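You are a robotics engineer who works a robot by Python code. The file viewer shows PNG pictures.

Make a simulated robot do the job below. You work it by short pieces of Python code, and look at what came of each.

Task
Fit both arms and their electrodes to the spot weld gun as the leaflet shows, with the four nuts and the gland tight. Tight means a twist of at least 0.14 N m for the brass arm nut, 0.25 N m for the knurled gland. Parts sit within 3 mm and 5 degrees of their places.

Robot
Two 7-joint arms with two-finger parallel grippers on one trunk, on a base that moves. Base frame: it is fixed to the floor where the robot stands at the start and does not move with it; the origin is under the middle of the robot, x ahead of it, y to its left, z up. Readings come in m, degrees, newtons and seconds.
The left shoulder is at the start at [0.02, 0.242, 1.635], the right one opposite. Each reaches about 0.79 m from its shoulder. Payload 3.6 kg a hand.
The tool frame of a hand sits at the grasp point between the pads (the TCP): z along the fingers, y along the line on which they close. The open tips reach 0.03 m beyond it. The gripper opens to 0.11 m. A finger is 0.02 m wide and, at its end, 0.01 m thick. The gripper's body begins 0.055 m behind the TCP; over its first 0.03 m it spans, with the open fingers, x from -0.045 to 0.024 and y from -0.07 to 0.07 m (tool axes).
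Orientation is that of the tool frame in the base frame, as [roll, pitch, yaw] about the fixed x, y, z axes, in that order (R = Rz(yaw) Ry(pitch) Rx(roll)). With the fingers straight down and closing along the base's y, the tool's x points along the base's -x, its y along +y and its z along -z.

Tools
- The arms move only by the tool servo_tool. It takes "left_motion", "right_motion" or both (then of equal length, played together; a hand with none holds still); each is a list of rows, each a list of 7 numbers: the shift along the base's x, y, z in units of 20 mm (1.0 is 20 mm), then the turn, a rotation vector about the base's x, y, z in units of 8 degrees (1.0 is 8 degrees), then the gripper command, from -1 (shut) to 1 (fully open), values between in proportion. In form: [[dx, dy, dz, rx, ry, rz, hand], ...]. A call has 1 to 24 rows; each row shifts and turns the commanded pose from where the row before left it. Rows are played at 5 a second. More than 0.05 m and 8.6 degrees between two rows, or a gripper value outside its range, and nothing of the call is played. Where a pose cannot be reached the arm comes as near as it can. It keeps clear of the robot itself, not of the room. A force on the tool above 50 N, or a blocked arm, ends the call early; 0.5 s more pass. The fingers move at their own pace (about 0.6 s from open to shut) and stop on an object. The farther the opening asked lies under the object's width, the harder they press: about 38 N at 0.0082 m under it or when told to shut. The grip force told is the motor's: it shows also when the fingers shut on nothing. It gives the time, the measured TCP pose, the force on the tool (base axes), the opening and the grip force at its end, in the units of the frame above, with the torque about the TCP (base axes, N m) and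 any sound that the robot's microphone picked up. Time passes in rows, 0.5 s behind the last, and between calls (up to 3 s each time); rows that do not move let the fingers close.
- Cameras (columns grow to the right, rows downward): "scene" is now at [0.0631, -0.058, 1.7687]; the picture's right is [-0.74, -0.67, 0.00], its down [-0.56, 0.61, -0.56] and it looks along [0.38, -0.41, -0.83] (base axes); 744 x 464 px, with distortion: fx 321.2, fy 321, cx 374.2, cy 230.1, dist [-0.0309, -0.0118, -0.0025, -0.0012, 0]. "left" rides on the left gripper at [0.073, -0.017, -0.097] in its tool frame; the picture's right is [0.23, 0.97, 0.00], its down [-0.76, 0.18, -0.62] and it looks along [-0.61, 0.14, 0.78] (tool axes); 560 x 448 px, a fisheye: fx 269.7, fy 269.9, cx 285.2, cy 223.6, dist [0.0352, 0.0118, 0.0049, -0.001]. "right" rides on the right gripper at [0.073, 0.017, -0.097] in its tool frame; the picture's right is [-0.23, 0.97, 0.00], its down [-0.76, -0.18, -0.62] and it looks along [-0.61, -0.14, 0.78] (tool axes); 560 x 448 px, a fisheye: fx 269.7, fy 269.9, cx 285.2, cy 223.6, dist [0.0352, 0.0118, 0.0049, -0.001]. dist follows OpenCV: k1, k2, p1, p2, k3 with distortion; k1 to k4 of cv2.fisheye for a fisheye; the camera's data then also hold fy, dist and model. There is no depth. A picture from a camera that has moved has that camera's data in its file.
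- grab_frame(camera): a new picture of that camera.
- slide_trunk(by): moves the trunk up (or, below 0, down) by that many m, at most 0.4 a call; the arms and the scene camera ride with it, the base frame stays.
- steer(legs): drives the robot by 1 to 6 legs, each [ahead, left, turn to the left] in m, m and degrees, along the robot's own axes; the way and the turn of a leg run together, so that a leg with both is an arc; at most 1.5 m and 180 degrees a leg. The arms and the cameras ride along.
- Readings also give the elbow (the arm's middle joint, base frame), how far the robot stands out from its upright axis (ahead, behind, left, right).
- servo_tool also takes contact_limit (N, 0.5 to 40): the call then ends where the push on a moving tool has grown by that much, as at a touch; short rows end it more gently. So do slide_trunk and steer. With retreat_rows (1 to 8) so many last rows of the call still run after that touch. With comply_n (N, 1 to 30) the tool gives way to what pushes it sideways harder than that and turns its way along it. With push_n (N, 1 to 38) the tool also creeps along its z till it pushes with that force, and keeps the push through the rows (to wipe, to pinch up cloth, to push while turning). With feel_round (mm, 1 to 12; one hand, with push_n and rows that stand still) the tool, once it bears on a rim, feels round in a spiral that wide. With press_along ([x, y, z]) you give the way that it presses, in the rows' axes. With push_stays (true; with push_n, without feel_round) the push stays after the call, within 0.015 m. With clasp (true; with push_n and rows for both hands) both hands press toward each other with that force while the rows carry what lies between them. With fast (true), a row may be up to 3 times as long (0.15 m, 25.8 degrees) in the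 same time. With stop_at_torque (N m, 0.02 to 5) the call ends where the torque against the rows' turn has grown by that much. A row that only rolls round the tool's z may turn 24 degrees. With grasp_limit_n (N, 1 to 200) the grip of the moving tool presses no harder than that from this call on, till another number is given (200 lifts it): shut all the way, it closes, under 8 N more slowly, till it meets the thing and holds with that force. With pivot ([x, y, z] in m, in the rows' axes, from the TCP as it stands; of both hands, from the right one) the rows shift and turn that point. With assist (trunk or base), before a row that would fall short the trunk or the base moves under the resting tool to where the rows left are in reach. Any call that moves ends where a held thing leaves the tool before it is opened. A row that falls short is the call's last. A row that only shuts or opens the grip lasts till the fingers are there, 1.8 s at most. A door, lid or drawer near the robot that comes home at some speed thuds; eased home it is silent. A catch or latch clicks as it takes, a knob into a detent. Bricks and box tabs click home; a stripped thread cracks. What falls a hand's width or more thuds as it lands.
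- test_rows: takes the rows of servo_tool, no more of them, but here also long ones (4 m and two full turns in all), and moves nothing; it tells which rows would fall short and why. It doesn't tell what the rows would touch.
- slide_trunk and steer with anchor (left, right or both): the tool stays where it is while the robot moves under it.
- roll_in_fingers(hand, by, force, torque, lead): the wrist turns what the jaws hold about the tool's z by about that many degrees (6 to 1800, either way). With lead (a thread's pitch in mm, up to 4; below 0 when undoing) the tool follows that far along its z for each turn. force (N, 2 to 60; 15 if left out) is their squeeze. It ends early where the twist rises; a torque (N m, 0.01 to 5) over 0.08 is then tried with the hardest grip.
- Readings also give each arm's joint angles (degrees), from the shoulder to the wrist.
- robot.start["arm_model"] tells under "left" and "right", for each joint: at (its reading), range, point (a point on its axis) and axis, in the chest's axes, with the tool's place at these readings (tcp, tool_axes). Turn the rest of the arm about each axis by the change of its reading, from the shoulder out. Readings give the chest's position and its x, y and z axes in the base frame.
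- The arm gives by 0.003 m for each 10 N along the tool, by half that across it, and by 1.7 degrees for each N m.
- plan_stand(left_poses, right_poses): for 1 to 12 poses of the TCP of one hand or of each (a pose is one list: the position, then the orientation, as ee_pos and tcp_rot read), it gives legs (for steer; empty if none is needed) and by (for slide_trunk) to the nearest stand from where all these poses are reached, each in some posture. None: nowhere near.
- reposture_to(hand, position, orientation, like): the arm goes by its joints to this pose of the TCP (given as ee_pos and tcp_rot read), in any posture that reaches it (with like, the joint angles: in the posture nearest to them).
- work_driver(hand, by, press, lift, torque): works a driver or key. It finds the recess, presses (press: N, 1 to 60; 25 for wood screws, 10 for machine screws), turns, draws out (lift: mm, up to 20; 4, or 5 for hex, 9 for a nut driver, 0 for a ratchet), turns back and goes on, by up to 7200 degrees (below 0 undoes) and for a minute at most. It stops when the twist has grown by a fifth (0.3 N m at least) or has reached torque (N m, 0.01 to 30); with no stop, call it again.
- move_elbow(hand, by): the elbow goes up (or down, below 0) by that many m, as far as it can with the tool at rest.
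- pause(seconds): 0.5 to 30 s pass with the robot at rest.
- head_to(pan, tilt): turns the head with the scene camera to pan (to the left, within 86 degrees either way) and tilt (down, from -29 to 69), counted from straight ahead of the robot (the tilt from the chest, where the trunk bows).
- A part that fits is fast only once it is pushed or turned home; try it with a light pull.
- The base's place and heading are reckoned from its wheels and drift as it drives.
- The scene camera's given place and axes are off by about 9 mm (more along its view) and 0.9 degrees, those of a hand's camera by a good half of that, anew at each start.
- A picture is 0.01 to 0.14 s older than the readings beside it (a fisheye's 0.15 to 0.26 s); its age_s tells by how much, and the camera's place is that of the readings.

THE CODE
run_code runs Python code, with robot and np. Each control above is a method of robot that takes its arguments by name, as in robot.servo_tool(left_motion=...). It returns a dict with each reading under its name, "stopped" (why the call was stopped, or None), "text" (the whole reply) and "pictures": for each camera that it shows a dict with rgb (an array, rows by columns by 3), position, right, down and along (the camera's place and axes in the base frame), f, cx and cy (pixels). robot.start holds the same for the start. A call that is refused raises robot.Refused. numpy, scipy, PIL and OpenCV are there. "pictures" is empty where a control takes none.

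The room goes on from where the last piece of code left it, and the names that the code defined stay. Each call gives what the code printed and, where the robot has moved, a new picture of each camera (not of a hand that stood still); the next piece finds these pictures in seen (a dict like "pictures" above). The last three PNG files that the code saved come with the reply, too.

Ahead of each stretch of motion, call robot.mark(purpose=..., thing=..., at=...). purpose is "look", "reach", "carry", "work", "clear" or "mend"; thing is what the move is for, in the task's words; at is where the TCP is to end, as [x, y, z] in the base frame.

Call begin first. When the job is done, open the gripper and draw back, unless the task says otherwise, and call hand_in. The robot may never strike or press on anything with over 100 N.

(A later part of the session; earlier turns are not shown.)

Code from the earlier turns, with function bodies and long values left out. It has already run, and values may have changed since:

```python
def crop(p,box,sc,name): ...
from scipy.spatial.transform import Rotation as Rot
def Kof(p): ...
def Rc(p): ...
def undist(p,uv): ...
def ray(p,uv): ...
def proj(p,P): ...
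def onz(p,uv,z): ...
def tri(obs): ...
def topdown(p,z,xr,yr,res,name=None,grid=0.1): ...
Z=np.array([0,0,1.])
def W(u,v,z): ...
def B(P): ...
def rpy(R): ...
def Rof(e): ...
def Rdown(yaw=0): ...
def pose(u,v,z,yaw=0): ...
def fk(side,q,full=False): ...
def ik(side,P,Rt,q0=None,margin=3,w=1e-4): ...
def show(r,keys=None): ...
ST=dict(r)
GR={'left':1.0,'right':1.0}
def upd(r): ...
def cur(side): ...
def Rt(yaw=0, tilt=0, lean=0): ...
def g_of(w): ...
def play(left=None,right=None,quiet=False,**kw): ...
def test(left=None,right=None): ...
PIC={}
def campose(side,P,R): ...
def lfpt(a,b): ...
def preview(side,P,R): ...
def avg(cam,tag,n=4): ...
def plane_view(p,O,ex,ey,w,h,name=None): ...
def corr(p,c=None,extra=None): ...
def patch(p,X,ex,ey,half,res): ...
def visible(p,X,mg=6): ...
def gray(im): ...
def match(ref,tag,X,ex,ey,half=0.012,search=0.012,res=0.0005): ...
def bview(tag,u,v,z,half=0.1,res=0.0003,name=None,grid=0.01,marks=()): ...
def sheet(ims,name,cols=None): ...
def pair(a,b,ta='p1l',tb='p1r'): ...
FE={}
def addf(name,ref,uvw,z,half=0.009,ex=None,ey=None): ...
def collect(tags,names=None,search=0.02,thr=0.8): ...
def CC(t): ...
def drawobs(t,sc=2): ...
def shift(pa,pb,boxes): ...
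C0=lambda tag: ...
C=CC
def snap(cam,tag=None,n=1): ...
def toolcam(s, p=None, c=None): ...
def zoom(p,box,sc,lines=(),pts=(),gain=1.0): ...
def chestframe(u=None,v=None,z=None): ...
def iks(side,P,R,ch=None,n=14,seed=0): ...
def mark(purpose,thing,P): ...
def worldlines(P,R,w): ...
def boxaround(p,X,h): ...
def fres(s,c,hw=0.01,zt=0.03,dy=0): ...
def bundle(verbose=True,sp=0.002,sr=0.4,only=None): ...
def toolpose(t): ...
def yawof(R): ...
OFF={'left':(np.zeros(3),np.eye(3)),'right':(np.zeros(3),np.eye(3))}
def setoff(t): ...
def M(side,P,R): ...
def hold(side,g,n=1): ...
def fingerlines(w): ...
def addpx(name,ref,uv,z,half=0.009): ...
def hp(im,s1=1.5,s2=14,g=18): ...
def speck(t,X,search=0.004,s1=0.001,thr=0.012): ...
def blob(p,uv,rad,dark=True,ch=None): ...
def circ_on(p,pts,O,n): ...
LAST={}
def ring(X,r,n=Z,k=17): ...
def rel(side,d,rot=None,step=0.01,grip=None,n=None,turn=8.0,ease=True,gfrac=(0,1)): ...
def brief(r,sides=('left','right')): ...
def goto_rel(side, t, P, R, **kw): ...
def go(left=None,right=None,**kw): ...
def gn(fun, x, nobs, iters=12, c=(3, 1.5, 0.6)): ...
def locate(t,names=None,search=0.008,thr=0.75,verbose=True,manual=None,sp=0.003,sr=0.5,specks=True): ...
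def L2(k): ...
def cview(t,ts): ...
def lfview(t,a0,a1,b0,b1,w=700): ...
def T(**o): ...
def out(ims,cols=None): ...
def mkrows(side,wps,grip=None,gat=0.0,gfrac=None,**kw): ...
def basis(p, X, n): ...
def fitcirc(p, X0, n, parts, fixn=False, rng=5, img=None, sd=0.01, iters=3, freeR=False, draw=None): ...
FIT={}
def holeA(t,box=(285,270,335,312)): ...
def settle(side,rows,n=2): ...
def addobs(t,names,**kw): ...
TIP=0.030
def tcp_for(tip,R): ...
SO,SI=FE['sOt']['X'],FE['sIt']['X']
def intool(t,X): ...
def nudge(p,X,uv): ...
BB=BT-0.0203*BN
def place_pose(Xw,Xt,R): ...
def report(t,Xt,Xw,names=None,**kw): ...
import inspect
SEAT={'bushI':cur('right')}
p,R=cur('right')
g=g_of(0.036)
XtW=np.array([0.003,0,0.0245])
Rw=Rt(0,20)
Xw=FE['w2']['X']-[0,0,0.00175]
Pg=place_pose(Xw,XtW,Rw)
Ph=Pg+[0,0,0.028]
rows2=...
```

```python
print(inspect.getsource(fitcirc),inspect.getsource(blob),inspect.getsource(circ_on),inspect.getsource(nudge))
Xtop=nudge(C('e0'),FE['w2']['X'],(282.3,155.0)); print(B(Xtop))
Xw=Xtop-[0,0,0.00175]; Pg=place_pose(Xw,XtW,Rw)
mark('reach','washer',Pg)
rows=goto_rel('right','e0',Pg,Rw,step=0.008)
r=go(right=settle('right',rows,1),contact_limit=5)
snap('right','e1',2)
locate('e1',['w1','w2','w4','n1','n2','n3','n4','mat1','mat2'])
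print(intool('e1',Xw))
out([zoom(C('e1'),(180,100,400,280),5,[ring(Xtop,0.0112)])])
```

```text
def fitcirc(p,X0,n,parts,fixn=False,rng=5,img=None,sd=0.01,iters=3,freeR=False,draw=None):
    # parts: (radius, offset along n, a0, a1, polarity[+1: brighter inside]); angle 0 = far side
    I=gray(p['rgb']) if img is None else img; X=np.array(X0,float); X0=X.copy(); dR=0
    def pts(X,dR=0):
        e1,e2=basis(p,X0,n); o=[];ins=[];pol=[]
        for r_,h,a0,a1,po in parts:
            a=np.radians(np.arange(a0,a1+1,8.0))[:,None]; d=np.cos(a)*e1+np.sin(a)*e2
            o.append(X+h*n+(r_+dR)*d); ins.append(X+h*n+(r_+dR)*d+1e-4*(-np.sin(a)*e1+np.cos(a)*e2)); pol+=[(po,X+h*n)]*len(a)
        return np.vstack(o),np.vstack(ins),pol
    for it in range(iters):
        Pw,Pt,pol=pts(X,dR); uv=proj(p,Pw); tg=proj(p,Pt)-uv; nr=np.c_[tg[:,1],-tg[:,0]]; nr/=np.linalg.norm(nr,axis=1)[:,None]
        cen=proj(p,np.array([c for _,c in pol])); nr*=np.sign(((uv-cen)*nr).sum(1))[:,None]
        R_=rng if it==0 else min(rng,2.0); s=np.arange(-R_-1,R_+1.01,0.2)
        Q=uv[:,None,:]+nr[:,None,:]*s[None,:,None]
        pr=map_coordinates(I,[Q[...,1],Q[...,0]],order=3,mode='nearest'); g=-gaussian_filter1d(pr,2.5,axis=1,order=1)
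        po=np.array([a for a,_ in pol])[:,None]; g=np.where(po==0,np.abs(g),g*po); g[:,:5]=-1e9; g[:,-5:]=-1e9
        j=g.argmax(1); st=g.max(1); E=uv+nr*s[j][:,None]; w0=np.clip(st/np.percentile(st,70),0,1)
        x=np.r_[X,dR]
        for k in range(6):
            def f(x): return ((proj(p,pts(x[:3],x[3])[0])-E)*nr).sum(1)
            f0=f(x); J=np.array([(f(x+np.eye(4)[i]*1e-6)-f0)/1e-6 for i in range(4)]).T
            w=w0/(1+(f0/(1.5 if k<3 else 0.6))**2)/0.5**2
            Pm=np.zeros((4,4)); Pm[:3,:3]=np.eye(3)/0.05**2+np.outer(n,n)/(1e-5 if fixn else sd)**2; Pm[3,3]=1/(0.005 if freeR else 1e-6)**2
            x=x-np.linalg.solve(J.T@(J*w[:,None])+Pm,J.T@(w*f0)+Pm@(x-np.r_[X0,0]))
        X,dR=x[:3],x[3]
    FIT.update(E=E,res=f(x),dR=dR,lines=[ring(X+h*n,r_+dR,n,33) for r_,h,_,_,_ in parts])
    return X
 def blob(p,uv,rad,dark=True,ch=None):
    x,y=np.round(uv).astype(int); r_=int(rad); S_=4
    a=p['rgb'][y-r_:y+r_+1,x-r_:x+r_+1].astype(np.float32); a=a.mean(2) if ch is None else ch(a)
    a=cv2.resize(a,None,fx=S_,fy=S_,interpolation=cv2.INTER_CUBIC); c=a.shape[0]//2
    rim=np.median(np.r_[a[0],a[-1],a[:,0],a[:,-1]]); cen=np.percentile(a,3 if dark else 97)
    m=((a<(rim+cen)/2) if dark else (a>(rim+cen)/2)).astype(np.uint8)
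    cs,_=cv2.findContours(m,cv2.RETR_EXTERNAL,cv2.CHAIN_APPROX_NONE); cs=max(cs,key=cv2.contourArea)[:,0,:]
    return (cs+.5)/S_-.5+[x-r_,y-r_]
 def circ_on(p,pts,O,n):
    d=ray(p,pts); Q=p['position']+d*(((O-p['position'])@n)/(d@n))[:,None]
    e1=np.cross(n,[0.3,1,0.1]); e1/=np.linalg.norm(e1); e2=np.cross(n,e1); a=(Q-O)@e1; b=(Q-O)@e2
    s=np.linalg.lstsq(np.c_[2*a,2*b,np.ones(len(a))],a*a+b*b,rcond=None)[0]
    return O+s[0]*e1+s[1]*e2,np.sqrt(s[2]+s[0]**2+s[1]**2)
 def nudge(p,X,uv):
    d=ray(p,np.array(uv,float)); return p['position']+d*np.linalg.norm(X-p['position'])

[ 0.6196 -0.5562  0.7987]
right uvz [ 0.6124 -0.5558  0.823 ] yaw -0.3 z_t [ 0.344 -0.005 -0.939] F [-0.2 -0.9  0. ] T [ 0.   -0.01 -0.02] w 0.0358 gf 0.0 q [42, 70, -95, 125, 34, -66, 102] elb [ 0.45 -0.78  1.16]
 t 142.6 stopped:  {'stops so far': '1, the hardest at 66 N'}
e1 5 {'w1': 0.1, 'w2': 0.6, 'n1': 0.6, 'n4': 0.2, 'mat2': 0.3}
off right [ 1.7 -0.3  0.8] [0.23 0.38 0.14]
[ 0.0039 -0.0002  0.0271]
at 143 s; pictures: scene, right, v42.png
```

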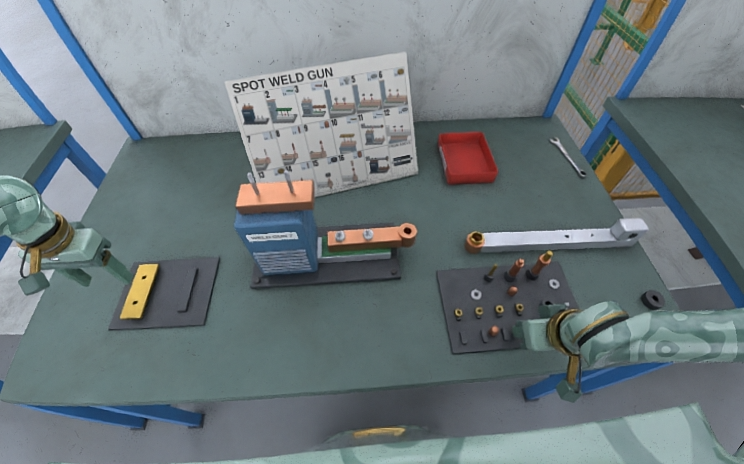

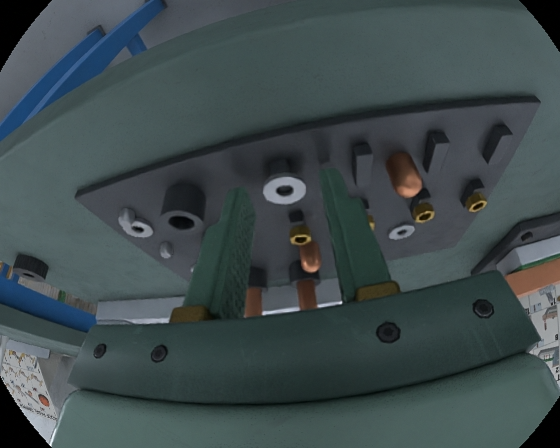

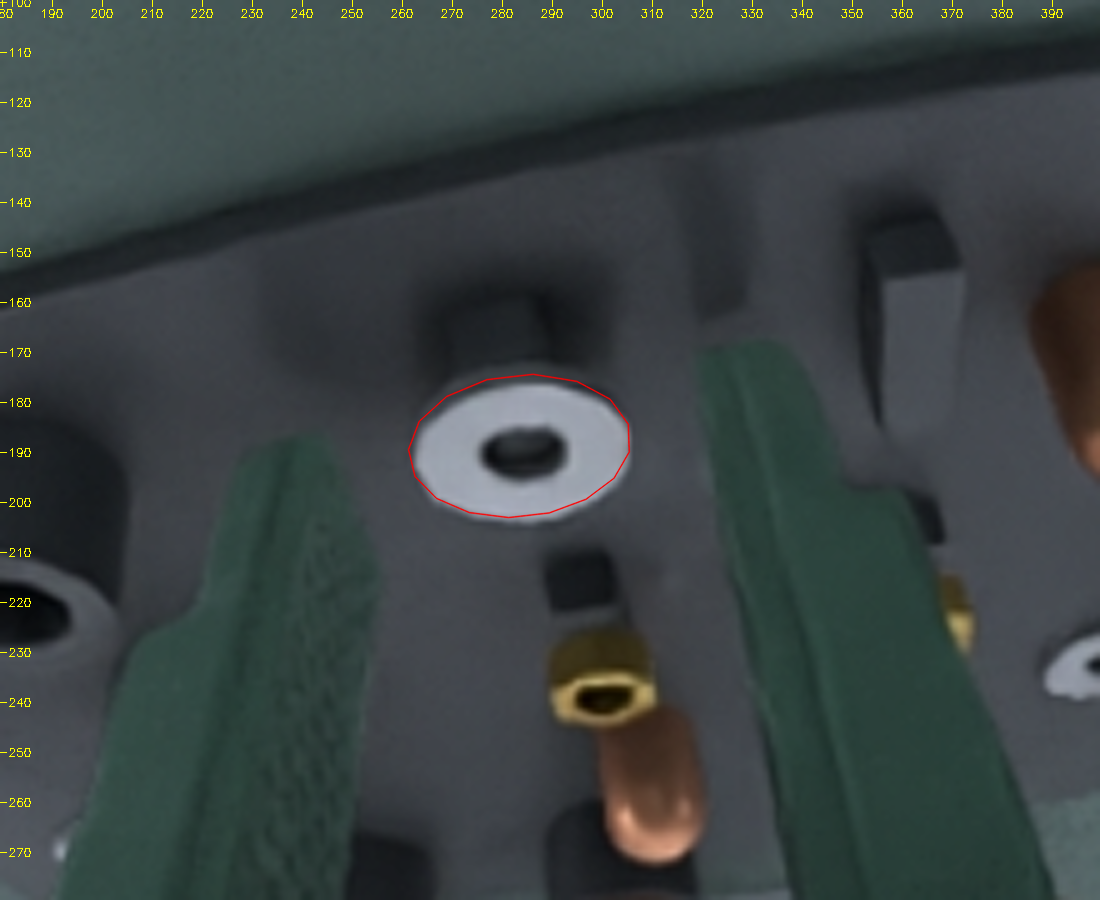

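```python
rows=rel('right',(0.0012,0,-0.002),n=1,ease=False)
r=play(right=rows+hold('right',-1,1),grasp_limit_n=25)
if 0.0185<ST['right_grip_width']<0.0235:
    p,R=cur('right'); mark('carry','washer',p+[0,0,0.02])
    r=go(right=settle('right',rel('right',(0,0,0.02),step=0.008)),contact_limit=8)
snap('right','e2',2)
out([zoom(C('e2'),(220,140,350,240),8)])
```

```text
right uvz [ 0.6144 -0.5561  0.8204] yaw -0.1 z_t [ 0.342 -0.007 -0.94 ] F [0.1 0.7 0.2] T [-0.01 -0.01  0.02] w 0.0208 gf 22.7 q [42, 69, -95, 125, 34, -66, 101] elb [ 0.45 -0.77  1.16]
 t 143.9 stopped:  {'stops so far': '1, the hardest at 66 N'}
right uvz [ 0.6149 -0.5578  0.8424] yaw 0.0 z_t [ 0.34  -0.003 -0.94 ] F [ 0.2 -0.8 -0.3] T [ 0.02 -0.    0.  ] w 0.0208 gf 22.9 q [44, 72, -94, 128, 36, -68, 100] elb [ 0.45 -0.78  1.17]
 t 145.3 stopped:  {'left_mean force': [0.19, 0.47, -0.11], 'right_mean force': [0.22, 0.09, 0.17], 'stops so far': '1, the hardest at 66 N'}
at 145 s; pictures: scene, right, v43.png
```

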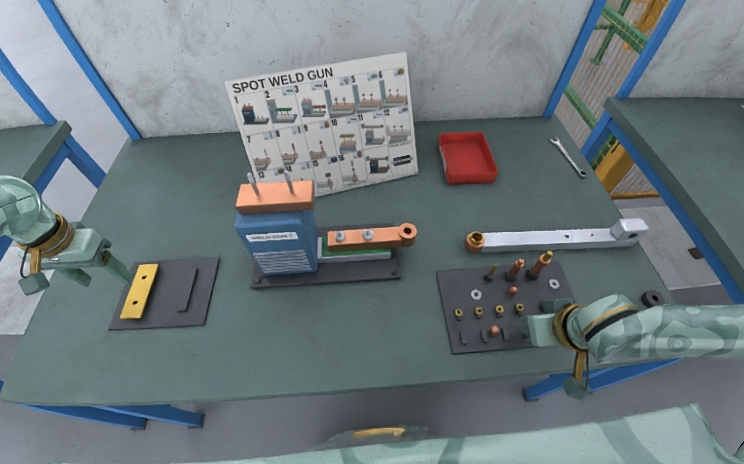

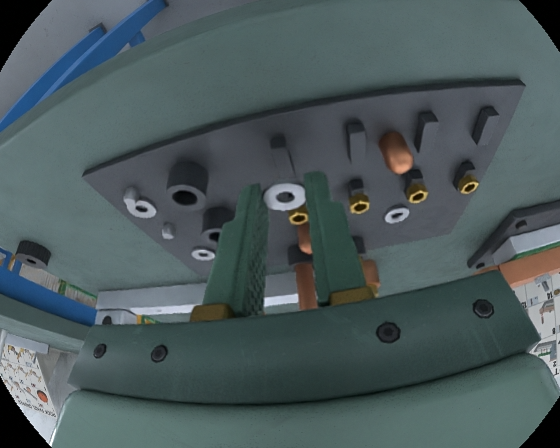

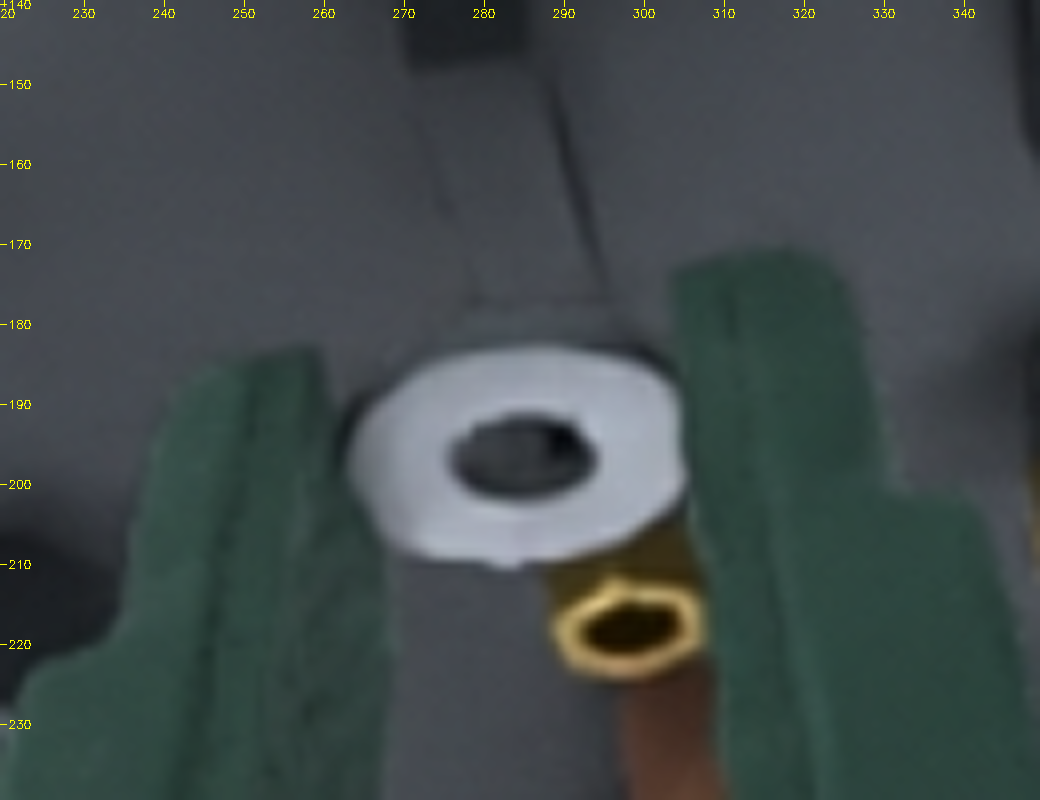

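```python
tc=toolcam('right',PIC['e2'])
Xt0=intool('e1',Xtop)-cur('right')[1].T@W(0.002,-0.0003,-0.0026); nW=Rw.T@Z
d=ray(tc,np.array([284.8,196.6])); WT=tc['position']+d*((Xt0-tc['position'])@nW)/(d@nW); print(Xt0,WT)
WT=fitcirc(tc,WT,nW,[(0.00445,0,0,359,-1)],fixn=True,rng=2); print(WT)
OFF['right']=(toolpose('d3')[0]-PIC['d3']['tcp'],toolpose('d3')[1]@PIC['d3']['Rt'].T)
Rp=Rt(90,20); p,R=cur('right')
Ph=place_pose(SI+[0,0,0.0035+0.005],WT,Rp)-OFF['right'][0]; print(B(Ph))
mark('carry','washer',Ph)
rows=mkrows('right',[(p+W(0.01,0.01,0.04),R),(W(0.67,-0.48,0.92),Rt(18,20)),(W(0.81,-0.29,0.935),Rt(80,20)),(Ph+W(0,-0.012,0.012),Rp),(Ph,Rp)],step=0.035)
r=go(right=settle('right',rows))
snap('right','e3',2); snap('scene','e3s',1)
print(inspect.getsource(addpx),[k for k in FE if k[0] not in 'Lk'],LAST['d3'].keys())
locate('e3',list(LAST['d3'].keys()),sp=0.0012,sr=0.2)
c=C('e3'); P,R=toolpose('e3')
L=[(ring(P+R@WT,0.00445,R@nW),(0,255,0)),(ring(SI,0.003),(255,0,0)),(ring(SO,0.003),(255,0,0))]
print((B(P+R@WT-SI)*1e3).round(2))
out([zoom(c,(210,30,350,230),6),zoom(c,(210,30,350,230),6,L)])
```

```text
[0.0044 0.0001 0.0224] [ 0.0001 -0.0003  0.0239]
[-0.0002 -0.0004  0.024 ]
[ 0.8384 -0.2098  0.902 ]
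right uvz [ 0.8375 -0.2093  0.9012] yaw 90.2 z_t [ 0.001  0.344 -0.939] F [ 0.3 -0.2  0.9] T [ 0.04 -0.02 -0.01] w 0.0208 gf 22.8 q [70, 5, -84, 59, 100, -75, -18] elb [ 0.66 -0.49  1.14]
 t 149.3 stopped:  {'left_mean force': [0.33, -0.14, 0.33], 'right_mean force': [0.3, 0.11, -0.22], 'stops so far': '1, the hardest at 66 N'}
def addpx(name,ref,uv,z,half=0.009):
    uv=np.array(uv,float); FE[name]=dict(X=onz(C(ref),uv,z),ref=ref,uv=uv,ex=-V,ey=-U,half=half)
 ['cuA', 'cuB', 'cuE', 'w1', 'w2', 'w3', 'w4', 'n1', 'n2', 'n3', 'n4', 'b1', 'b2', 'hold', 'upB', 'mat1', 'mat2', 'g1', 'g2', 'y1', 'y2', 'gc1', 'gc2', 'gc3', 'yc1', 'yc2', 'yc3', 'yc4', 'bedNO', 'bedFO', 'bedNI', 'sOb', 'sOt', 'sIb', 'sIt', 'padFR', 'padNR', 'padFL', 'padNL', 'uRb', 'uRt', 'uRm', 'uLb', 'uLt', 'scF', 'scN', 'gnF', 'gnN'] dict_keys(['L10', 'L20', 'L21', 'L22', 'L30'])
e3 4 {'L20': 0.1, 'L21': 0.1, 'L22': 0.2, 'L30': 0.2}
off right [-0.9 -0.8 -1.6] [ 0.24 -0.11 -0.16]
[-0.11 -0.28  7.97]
at 149 s; pictures: scene, right, v44.png
```

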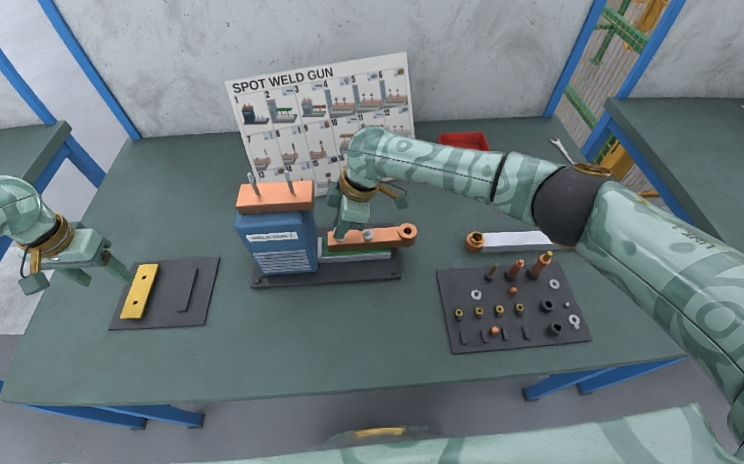

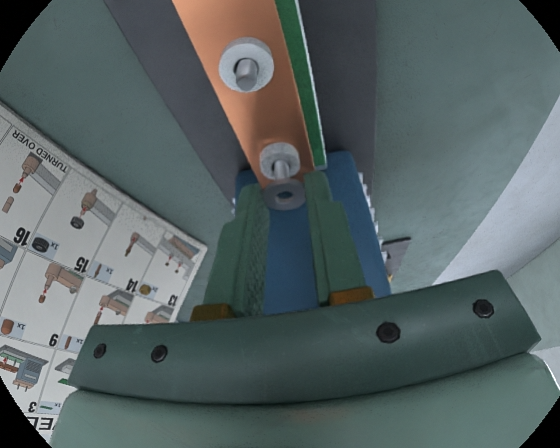

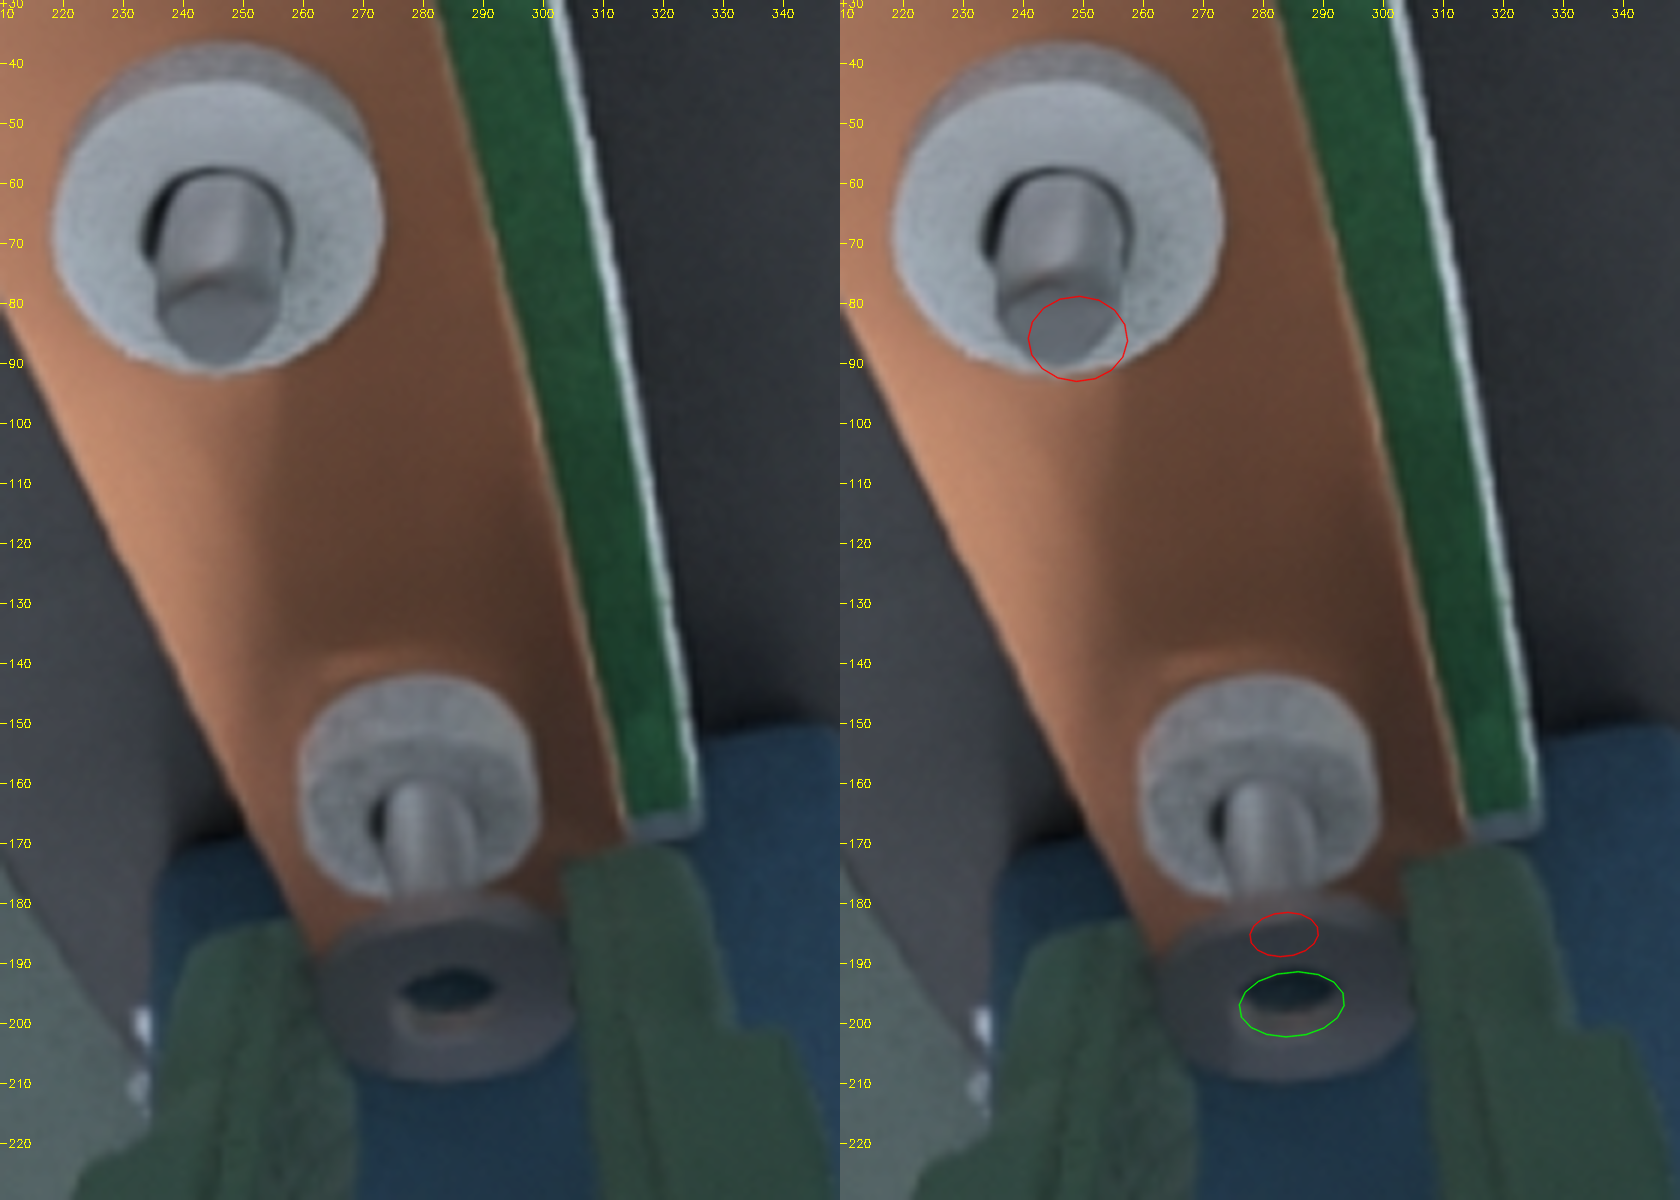

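```python
FE['sOt']['X']=SO.copy(); FE['sIt']['X']=SI.copy()
FE['bIt']=dict(X=np.r_[SI[:2],0.858]); FE['bOt']=dict(X=np.r_[SO[:2],0.8585])
locate('e3',['L10','L20','L21','L22','L30'],sp=0.0015,sr=0.3,manual={'sOt':(245.8,83.5),'bIt':(281.0,166.0),'bOt':(246.3,67.5)})
c=C('e3'); P,R=toolpose('e3')
print((B(P+R@WT-SI)*1e3).round(2))
# washer fit with free depth in e1 and e2
for t in ['e0','e1','e2']:
    tc=toolcam('right',PIC[t]); X0={'e0':intool('e0',Xtop),'e1':intool('e1',Xtop),'e2':WT}[t]
    parts=[(0.0112,0,-50,50,1),(0.0112,0,130,230,1),(0.00445,0,0,359,-1)] if t=='e2' else [(0.0112,0,0,359,1),(0.00445,0,0,359,-1)]
    X=fitcirc(tc,X0,nW,parts,rng=3); print(t,X0,X,np.abs(FIT['res']).mean())
    parts=[(0.0112,0,-50,50,1),(0.0112,0,130,230,1)]
    X=fitcirc(tc,X0,nW,parts,rng=3); print(t,X0,X,np.abs(FIT['res']).mean())
L=[(ring(P+R@WT,0.00445,R@nW),(0,255,0)),(ring(P+R@WT,0.0112,R@nW),(0,255,0)),(ring(SI,0.003),(255,0,0)),(ring(SO,0.003),(255,0,0)),(ring(FE['bIt']['X'],0.0109),(255,0,0)),(ring(FE['bIt']['X'],0.004),(255,0,0))]
out([zoom(c,(240,130,330,230),9,gain=1.5),zoom(c,(240,130,330,230),9,L,gain=1.5)])
```

```text
e3 7 {'L20': 0.2, 'L21': 0.2, 'L22': 0.4, 'L30': 0.4, 'sOt': 2.8, 'bIt': 0.4, 'bOt': 0.3}
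off right [-1.1  1.4 -0.8] [ 0.09  0.03 -0.64]
[-0.24  1.82  8.72]
e0 [0.0127 0.0013 0.0469] [0.0112 0.0012 0.0496] 0.2479345637813375
e0 [0.0127 0.0013 0.0469] [0.0113 0.0013 0.049 ] 0.14818989559546114
e1 [ 0.0034 -0.0002  0.0255] [ 0.0005 -0.0004  0.0291] 0.26779088238110804
e1 [ 0.0034 -0.0002  0.0255] [ 0.     -0.0005  0.0297] 0.11687883243579657
e2 [-0.0002 -0.0004  0.024 ] [-0.0002 -0.0003  0.0239] 0.26436563025937865
e2 [-0.0002 -0.0004  0.024 ] [-0.0008 -0.0005  0.0246] 0.2014059427753982
at 149 s; pictures: v45.png
```

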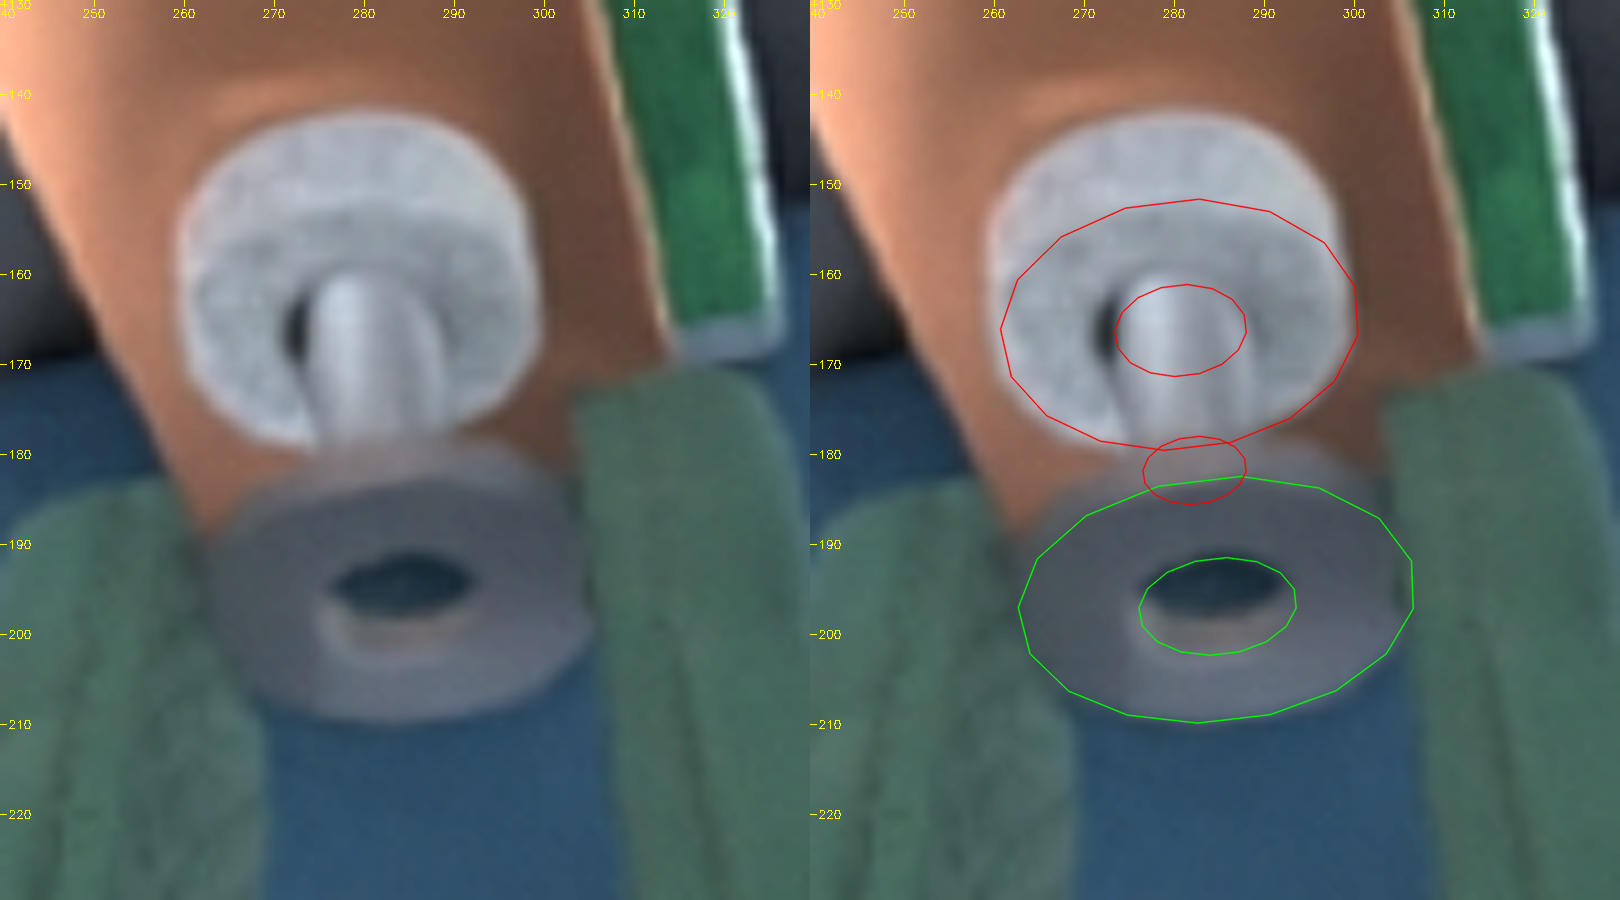

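```python
names=['L10','L20','L21','L22','L30']
man={'d4':{'sOt':(245.3,60.5),'bOt':(245.3,48.5)},'d5':{'sOt':(249.2,77.5),'bOt':(249.3,63.8)},'d6':{'sOt':(248.2,86.5),'bOt':(248.2,70.0)},'d8':{'sOt':(248.2,110.5),'bOt':(247.5,89.0),'sIt':(287.3,214.0)},'e3':{'sOt':(245.8,83.5),'bOt':(245.5,67.5)}}
for t in man:
    PIC[t].pop('d0',None); OFF['right']=(W(-0.0012,0,-0.0015),np.eye(3))
    locate(t,names,sp=0.0015,sr=0.3,manual=man[t]); P,R=toolpose(t)
    print(t,B(P),B(PIC[t]['tcp']),'bush-stud',(B(P+R@BB-SI)*1e3).round(1),'washer-stud',(B(P+R@WT-SI)*1e3).round(1))
```

```text
d4 7 {'L10': 0.2, 'L20': 0.2, 'L21': 0.1, 'L22': 0.1, 'L30': 0.1, 'sOt': 0.1, 'bOt': 1.7}
off right [-1.5  0.8 -2.3] [ 0.02  0.05 -0.04]
d4 [ 0.8359 -0.2058  0.9142] [ 0.8374 -0.2067  0.9165] bush-stud [-1.   1.8  1.9] washer-stud [-0.7  3.9 22.5]
d5 6 {'L20': 0.1, 'L21': 0.2, 'L22': 0.2, 'L30': 0.3, 'sOt': 0.2, 'bOt': 0.8}
off right [-1.   1.1 -1.8] [0.01 0.   0.03]
d5 [ 0.8376 -0.2071  0.9008] [ 0.8386 -0.2082  0.9026] bush-stud [  0.6   0.4 -11.5] washer-stud [1.  2.6 9.1]
d6 6 {'L20': 0.1, 'L21': 0.2, 'L22': 0.1, 'L30': 0.2, 'sOt': 0.1, 'bOt': 2.2}
off right [-0.4  1.  -1.9] [-0.09 -0.15  0.06]
d6 [ 0.8373 -0.2071  0.8939] [ 0.8378 -0.208   0.8958] bush-stud [  0.4   0.4 -18.4] washer-stud [0.7 2.6 2.2]
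d8 7 {'L20': 0.1, 'L21': 0.2, 'L22': 0.2, 'L30': 0.2, 'sOt': 0.1, 'bOt': 3.2, 'sIt': 0.1}
off right [-0.6  1.4 -1. ] [-0.16 -0.05 -0.12]
d8 [ 0.8375 -0.2076  0.8798] [ 0.838  -0.209   0.8808] bush-stud [  0.4  -0.  -32.5] washer-stud [  0.8   2.2 -11.9]
e3 6 {'L20': 0.1, 'L21': 0.1, 'L22': 0.1, 'L30': 0.2, 'sOt': 0.0, 'bOt': 2.9}
off right [-1.5  0.6 -1.4] [ 0.11 -0.15 -0.51]
e3 [ 0.836  -0.2087  0.8998] [ 0.8375 -0.2093  0.9012] bush-stud [ -0.9  -1.2 -12.5] washer-stud [-0.6  1.   8.1]
at 149 s; pictures: none, as the robot has not moved
```

```python
p,R=cur('right'); mark('carry','washer',p+W(0.0003,0,-0.0165))
rows=rel('right',(0.0003,0,-0.002),n=1,ease=False)+[[0,0,-0.075,0,0,0,GR['right']] for i in range(9)]
r=go(right=settle('right',rows),contact_limit=2.5)
snap('right','e4',2)
out([zoom(C('e4'),(240,130,330,230),9,gain=1.5)])
```

```text
right uvz [ 0.8365 -0.208   0.8945] yaw 90.1 z_t [ 0.002  0.344 -0.939] F [ 0.9 -0.2 -0.2] T [-0.02 -0.01  0.03] w 0.0208 gf 22.4 q [69, 4, -84, 58, 100, -74, -18] elb [ 0.65 -0.49  1.14]
 t 151.0 stopped: stopped in row 6 (right hand): the force on the tool changed by as much as was asked; the  {'stops so far': '1, the hardest at 66 N'}
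at 151 s; pictures: scene, right, v46.png
```

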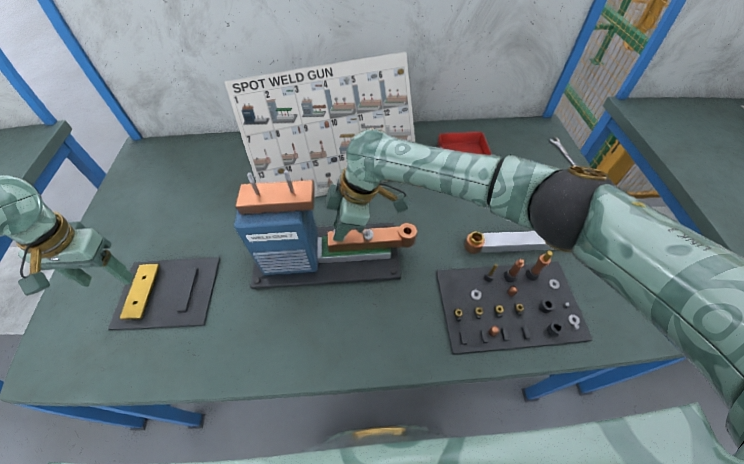

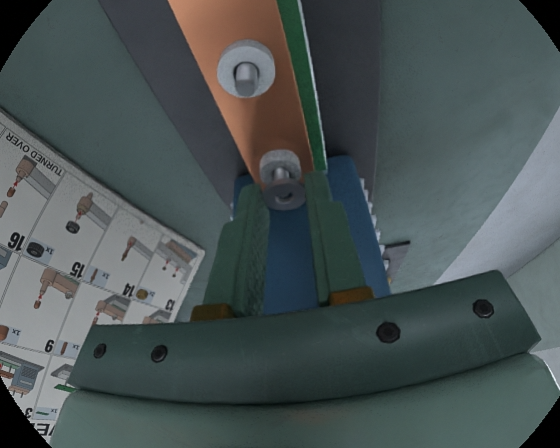

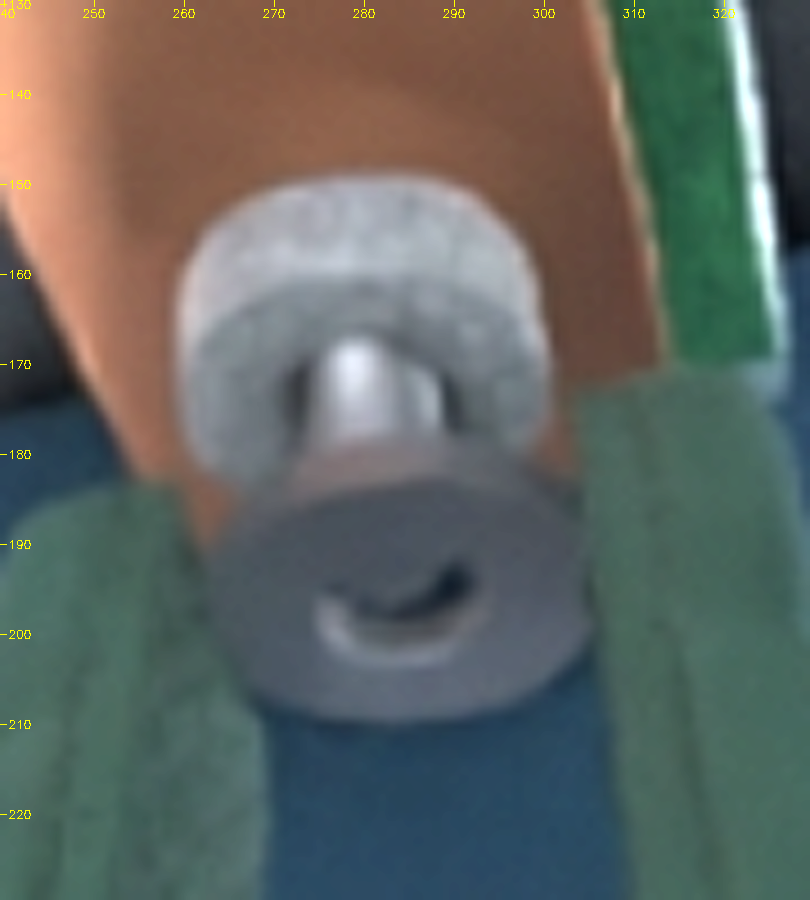

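```python
rows=rel('right',(0.0009,-0.0008,0),n=1,ease=False)+hold('right',GR['right'],1)+[[0,0,-0.075,0,0,0,GR['right']] for i in range(7)]
r=go(right=settle('right',rows),contact_limit=3.5)
snap('right','e5',2)
out([zoom(C('e5'),(240,130,330,230),9,gain=1.5)])
```

```text
right uvz [ 0.8392 -0.208   0.8861] yaw 90.2 z_t [ 0.001  0.344 -0.939] F [-2.3 -0.2  1.4] T [-0.01  0.06  0.  ] w 0.0208 gf 22.4 q [68, 4, -84, 56, 99, -74, -20] elb [ 0.65 -0.49  1.13]
 t 153.8 stopped: stopped in row 11 (right hand): the force on the tool changed by as much as was asked; the {'left_mean force': [-0.15, 0.11, 0.11], 'right_mean force': [-2.11, -0.35, 3.1], 'stops so far': '1, the hardest at 66 N'}
at 154 s; pictures: scene, right, v47.png
```

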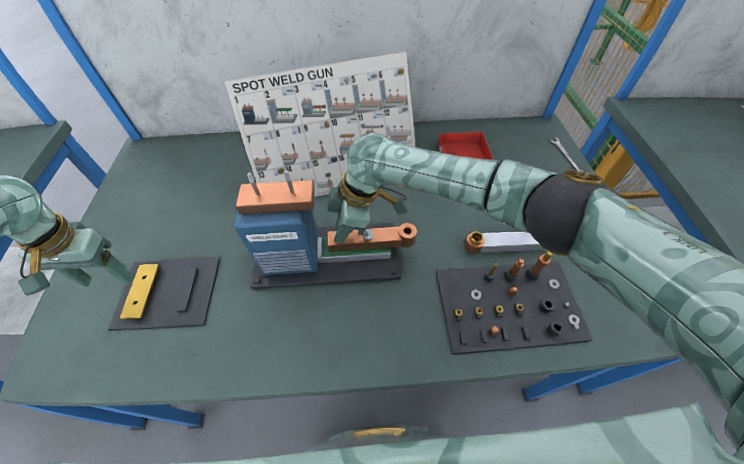

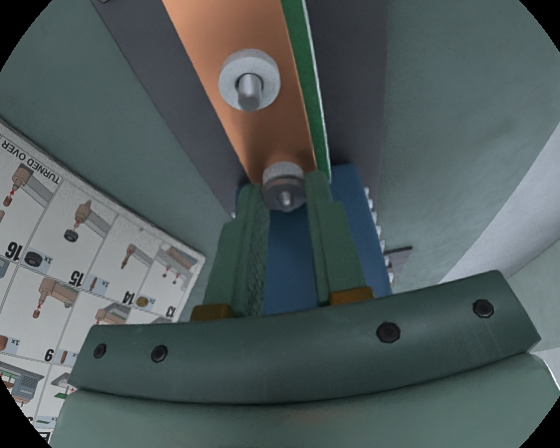

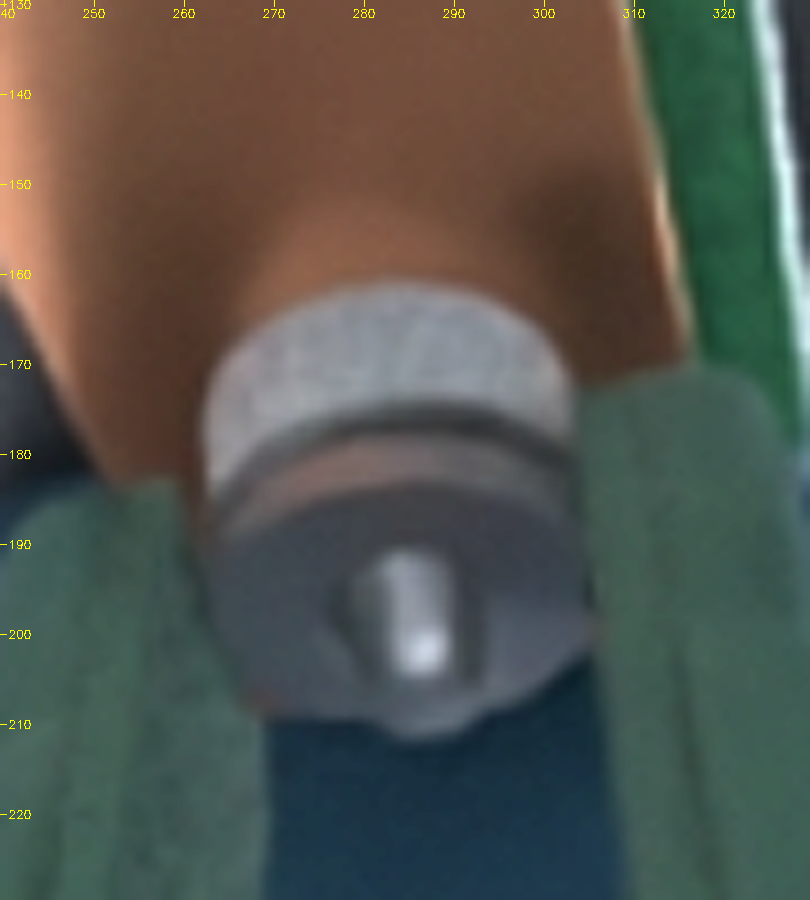

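```python
SEAT['washI']=cur('right')
p,R=cur('right')
mark('clear','washer',p+W(0,-0.012,0.03))
g=g_of(0.034)
play(right=hold('right',g,1),quiet=True)
Rw=Rt(5,0); Xw=FE['w1']['X']; Pg=np.r_[Xw[:2],0.786+TIP]; Ph=Pg+[0,0,0.025]
rows=mkrows('right',[(p+W(0,-0.012,0.03),R),(W(0.81,-0.28,0.935),Rt(75,16)),(W(0.715,-0.46,0.905),Rt(12,2)),(Ph+[0,0,0.025],Rw),(Ph,Rw)],step=0.035)
mark('reach','washer',Ph)
r=go(right=settle('right',rows))
snap('right','f0',2); snap('scene','f0s',2)
OFF['right']=(W(0.0005,0.0002,-0.001),np.eye(3))
locate('f0',['w1','w3','w4','n1','n2','n3','n4','mat1','mat2'])
out([zoom(C('f0'),(140,40,460,300),3,[ring(FE['w1']['X'],0.0112),ring(FE['w1']['X'],0.0045)]),zoom(C('f0s'),(310,205,430,275),8)])
```

```text
right uvz [ 0.7071 -0.4789  0.8395] yaw 4.9 z_t [ 0.003  0.002 -1.   ] F [ 0.4 -0.6 -0.2] T [ 0.01 -0.01  0.  ] w 0.0342 gf 0.1 q [66, 47, -100, 105, 84, -79, 83] elb [ 0.57 -0.7   1.16]
 t 157.8 stopped:  {'left_mean force': [0.09, -0.58, 0.57], 'right_mean force': [0.4, 0.02, -0.28], 'stops so far': '1, the hardest at 66 N'}
f0 8 {'w1': 0.3, 'w3': 0.1, 'w4': 0.3, 'n1': 0.2, 'n2': 0.2, 'n3': 0.1, 'n4': 0.2, 'mat1': 1.1}
off right [-2.1  0.8 -0.9] [ 0.09 -0.12  0.03]
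at 158 s; pictures: scene, right, v48.png
```

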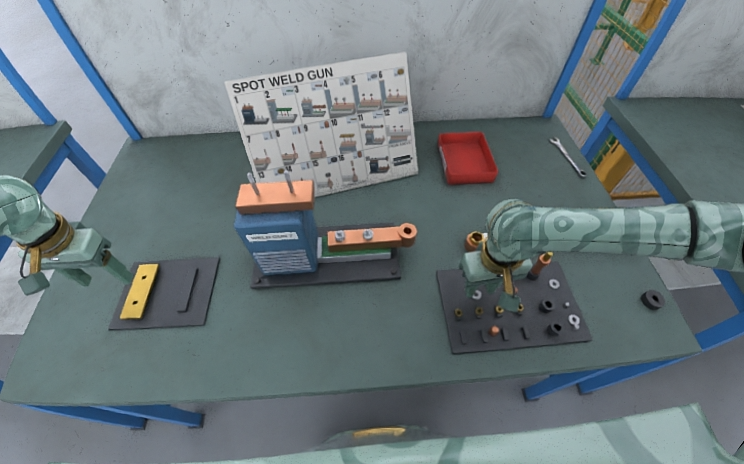

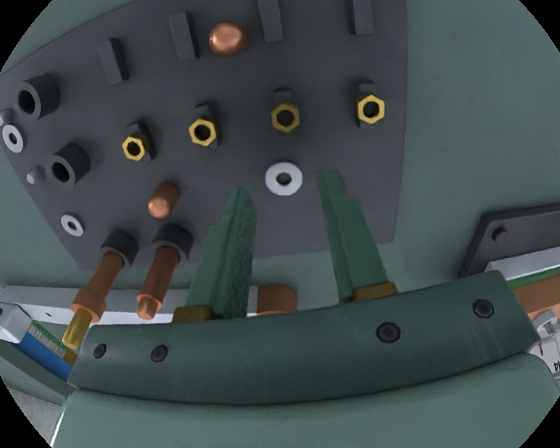

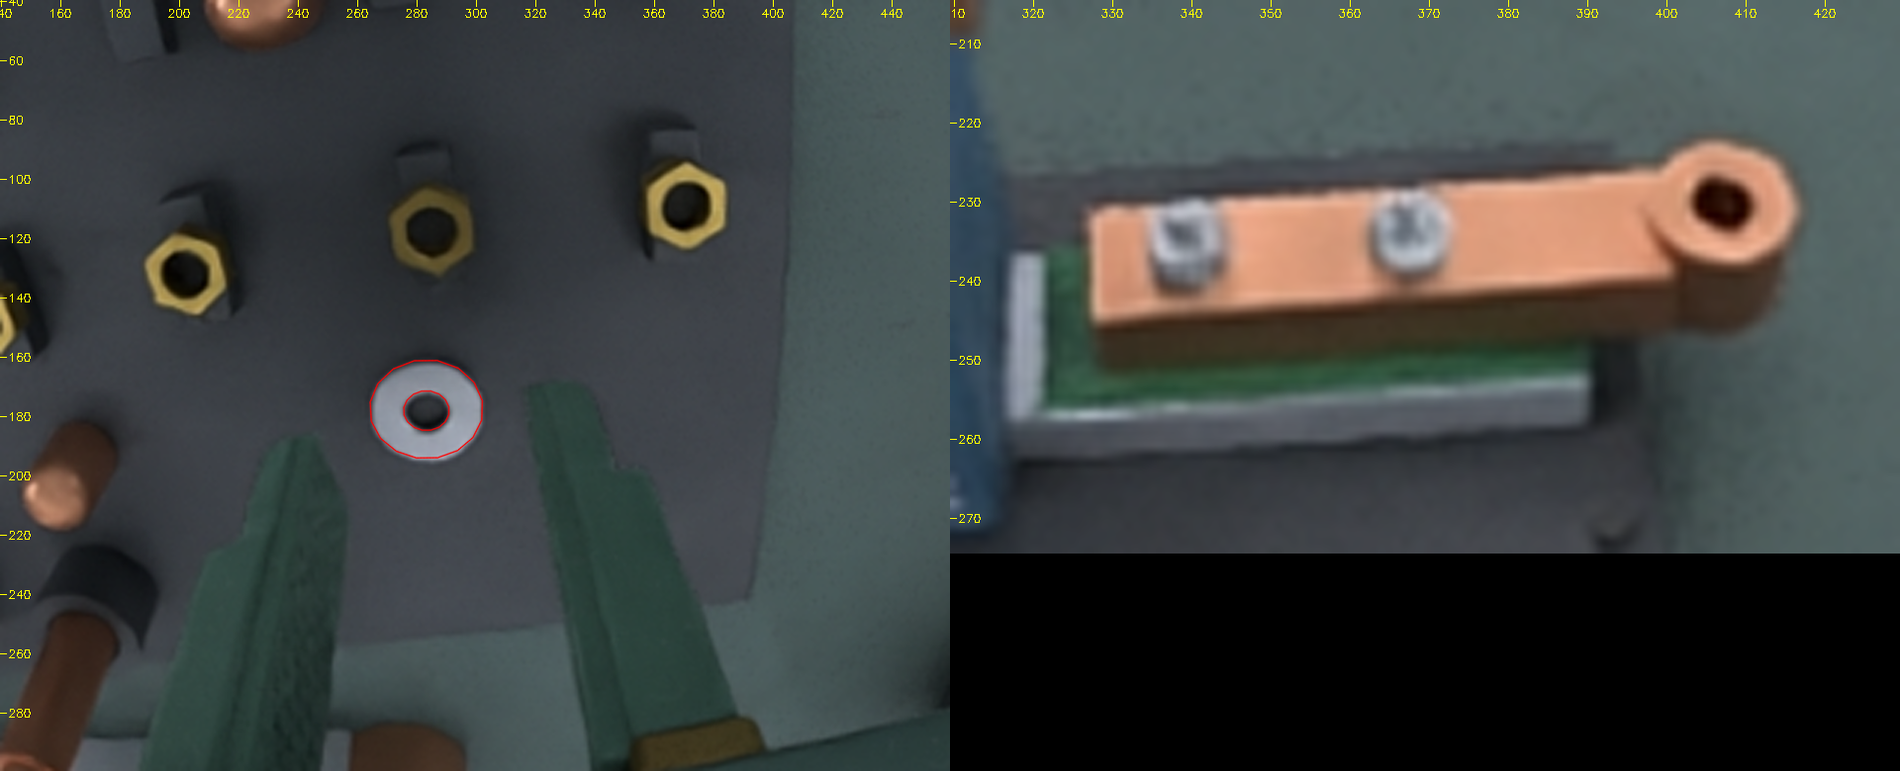

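```python
Pg=np.r_[FE['w1']['X'][:2],0.786+TIP]
mark('reach','washer',Pg)
rows=goto_rel('right','f0',Pg+[0,0,0.005],Rw,step=0.005,ease=False)+[[0,0,-0.075,0,0,0,GR['right']] for i in range(6)]
r=go(right=rows,contact_limit=3)
snap('right','f1',2)
locate('f1',['w1','w3','w4','n1','n2','n3','n4','mat1','mat2'])
print(intool('f1',FE['w1']['X']))
out([zoom(C('f1'),(200,140,380,260),6,[ring(FE['w1']['X'],0.0112)])])
```

```text
right uvz [ 0.7112 -0.4814  0.8161] yaw 4.9 z_t [-0.003 -0.002 -1.   ] F [-0.7 -0.5  0.8] T [0.02 0.02 0.  ] w 0.0342 gf 0.0 q [64, 45, -100, 100, 82, -76, 80] elb [ 0.57 -0.7   1.15]
 t 160.3 stopped: stopped in row 10 (right hand): the force on the tool changed by as much as was asked; the {'stops so far': '1, the hardest at 66 N'}
f1 7 {'w1': 0.5, 'w3': 0.1, 'n1': 0.2, 'n2': 0.4, 'n3': 0.1, 'n4': 0.4, 'mat1': 1.6}
off right [-2.2  0.9 -1.2] [0.07 0.04 0.18]
[0.0009 0.001  0.0249]
at 160 s; pictures: scene, right, v49.png
```

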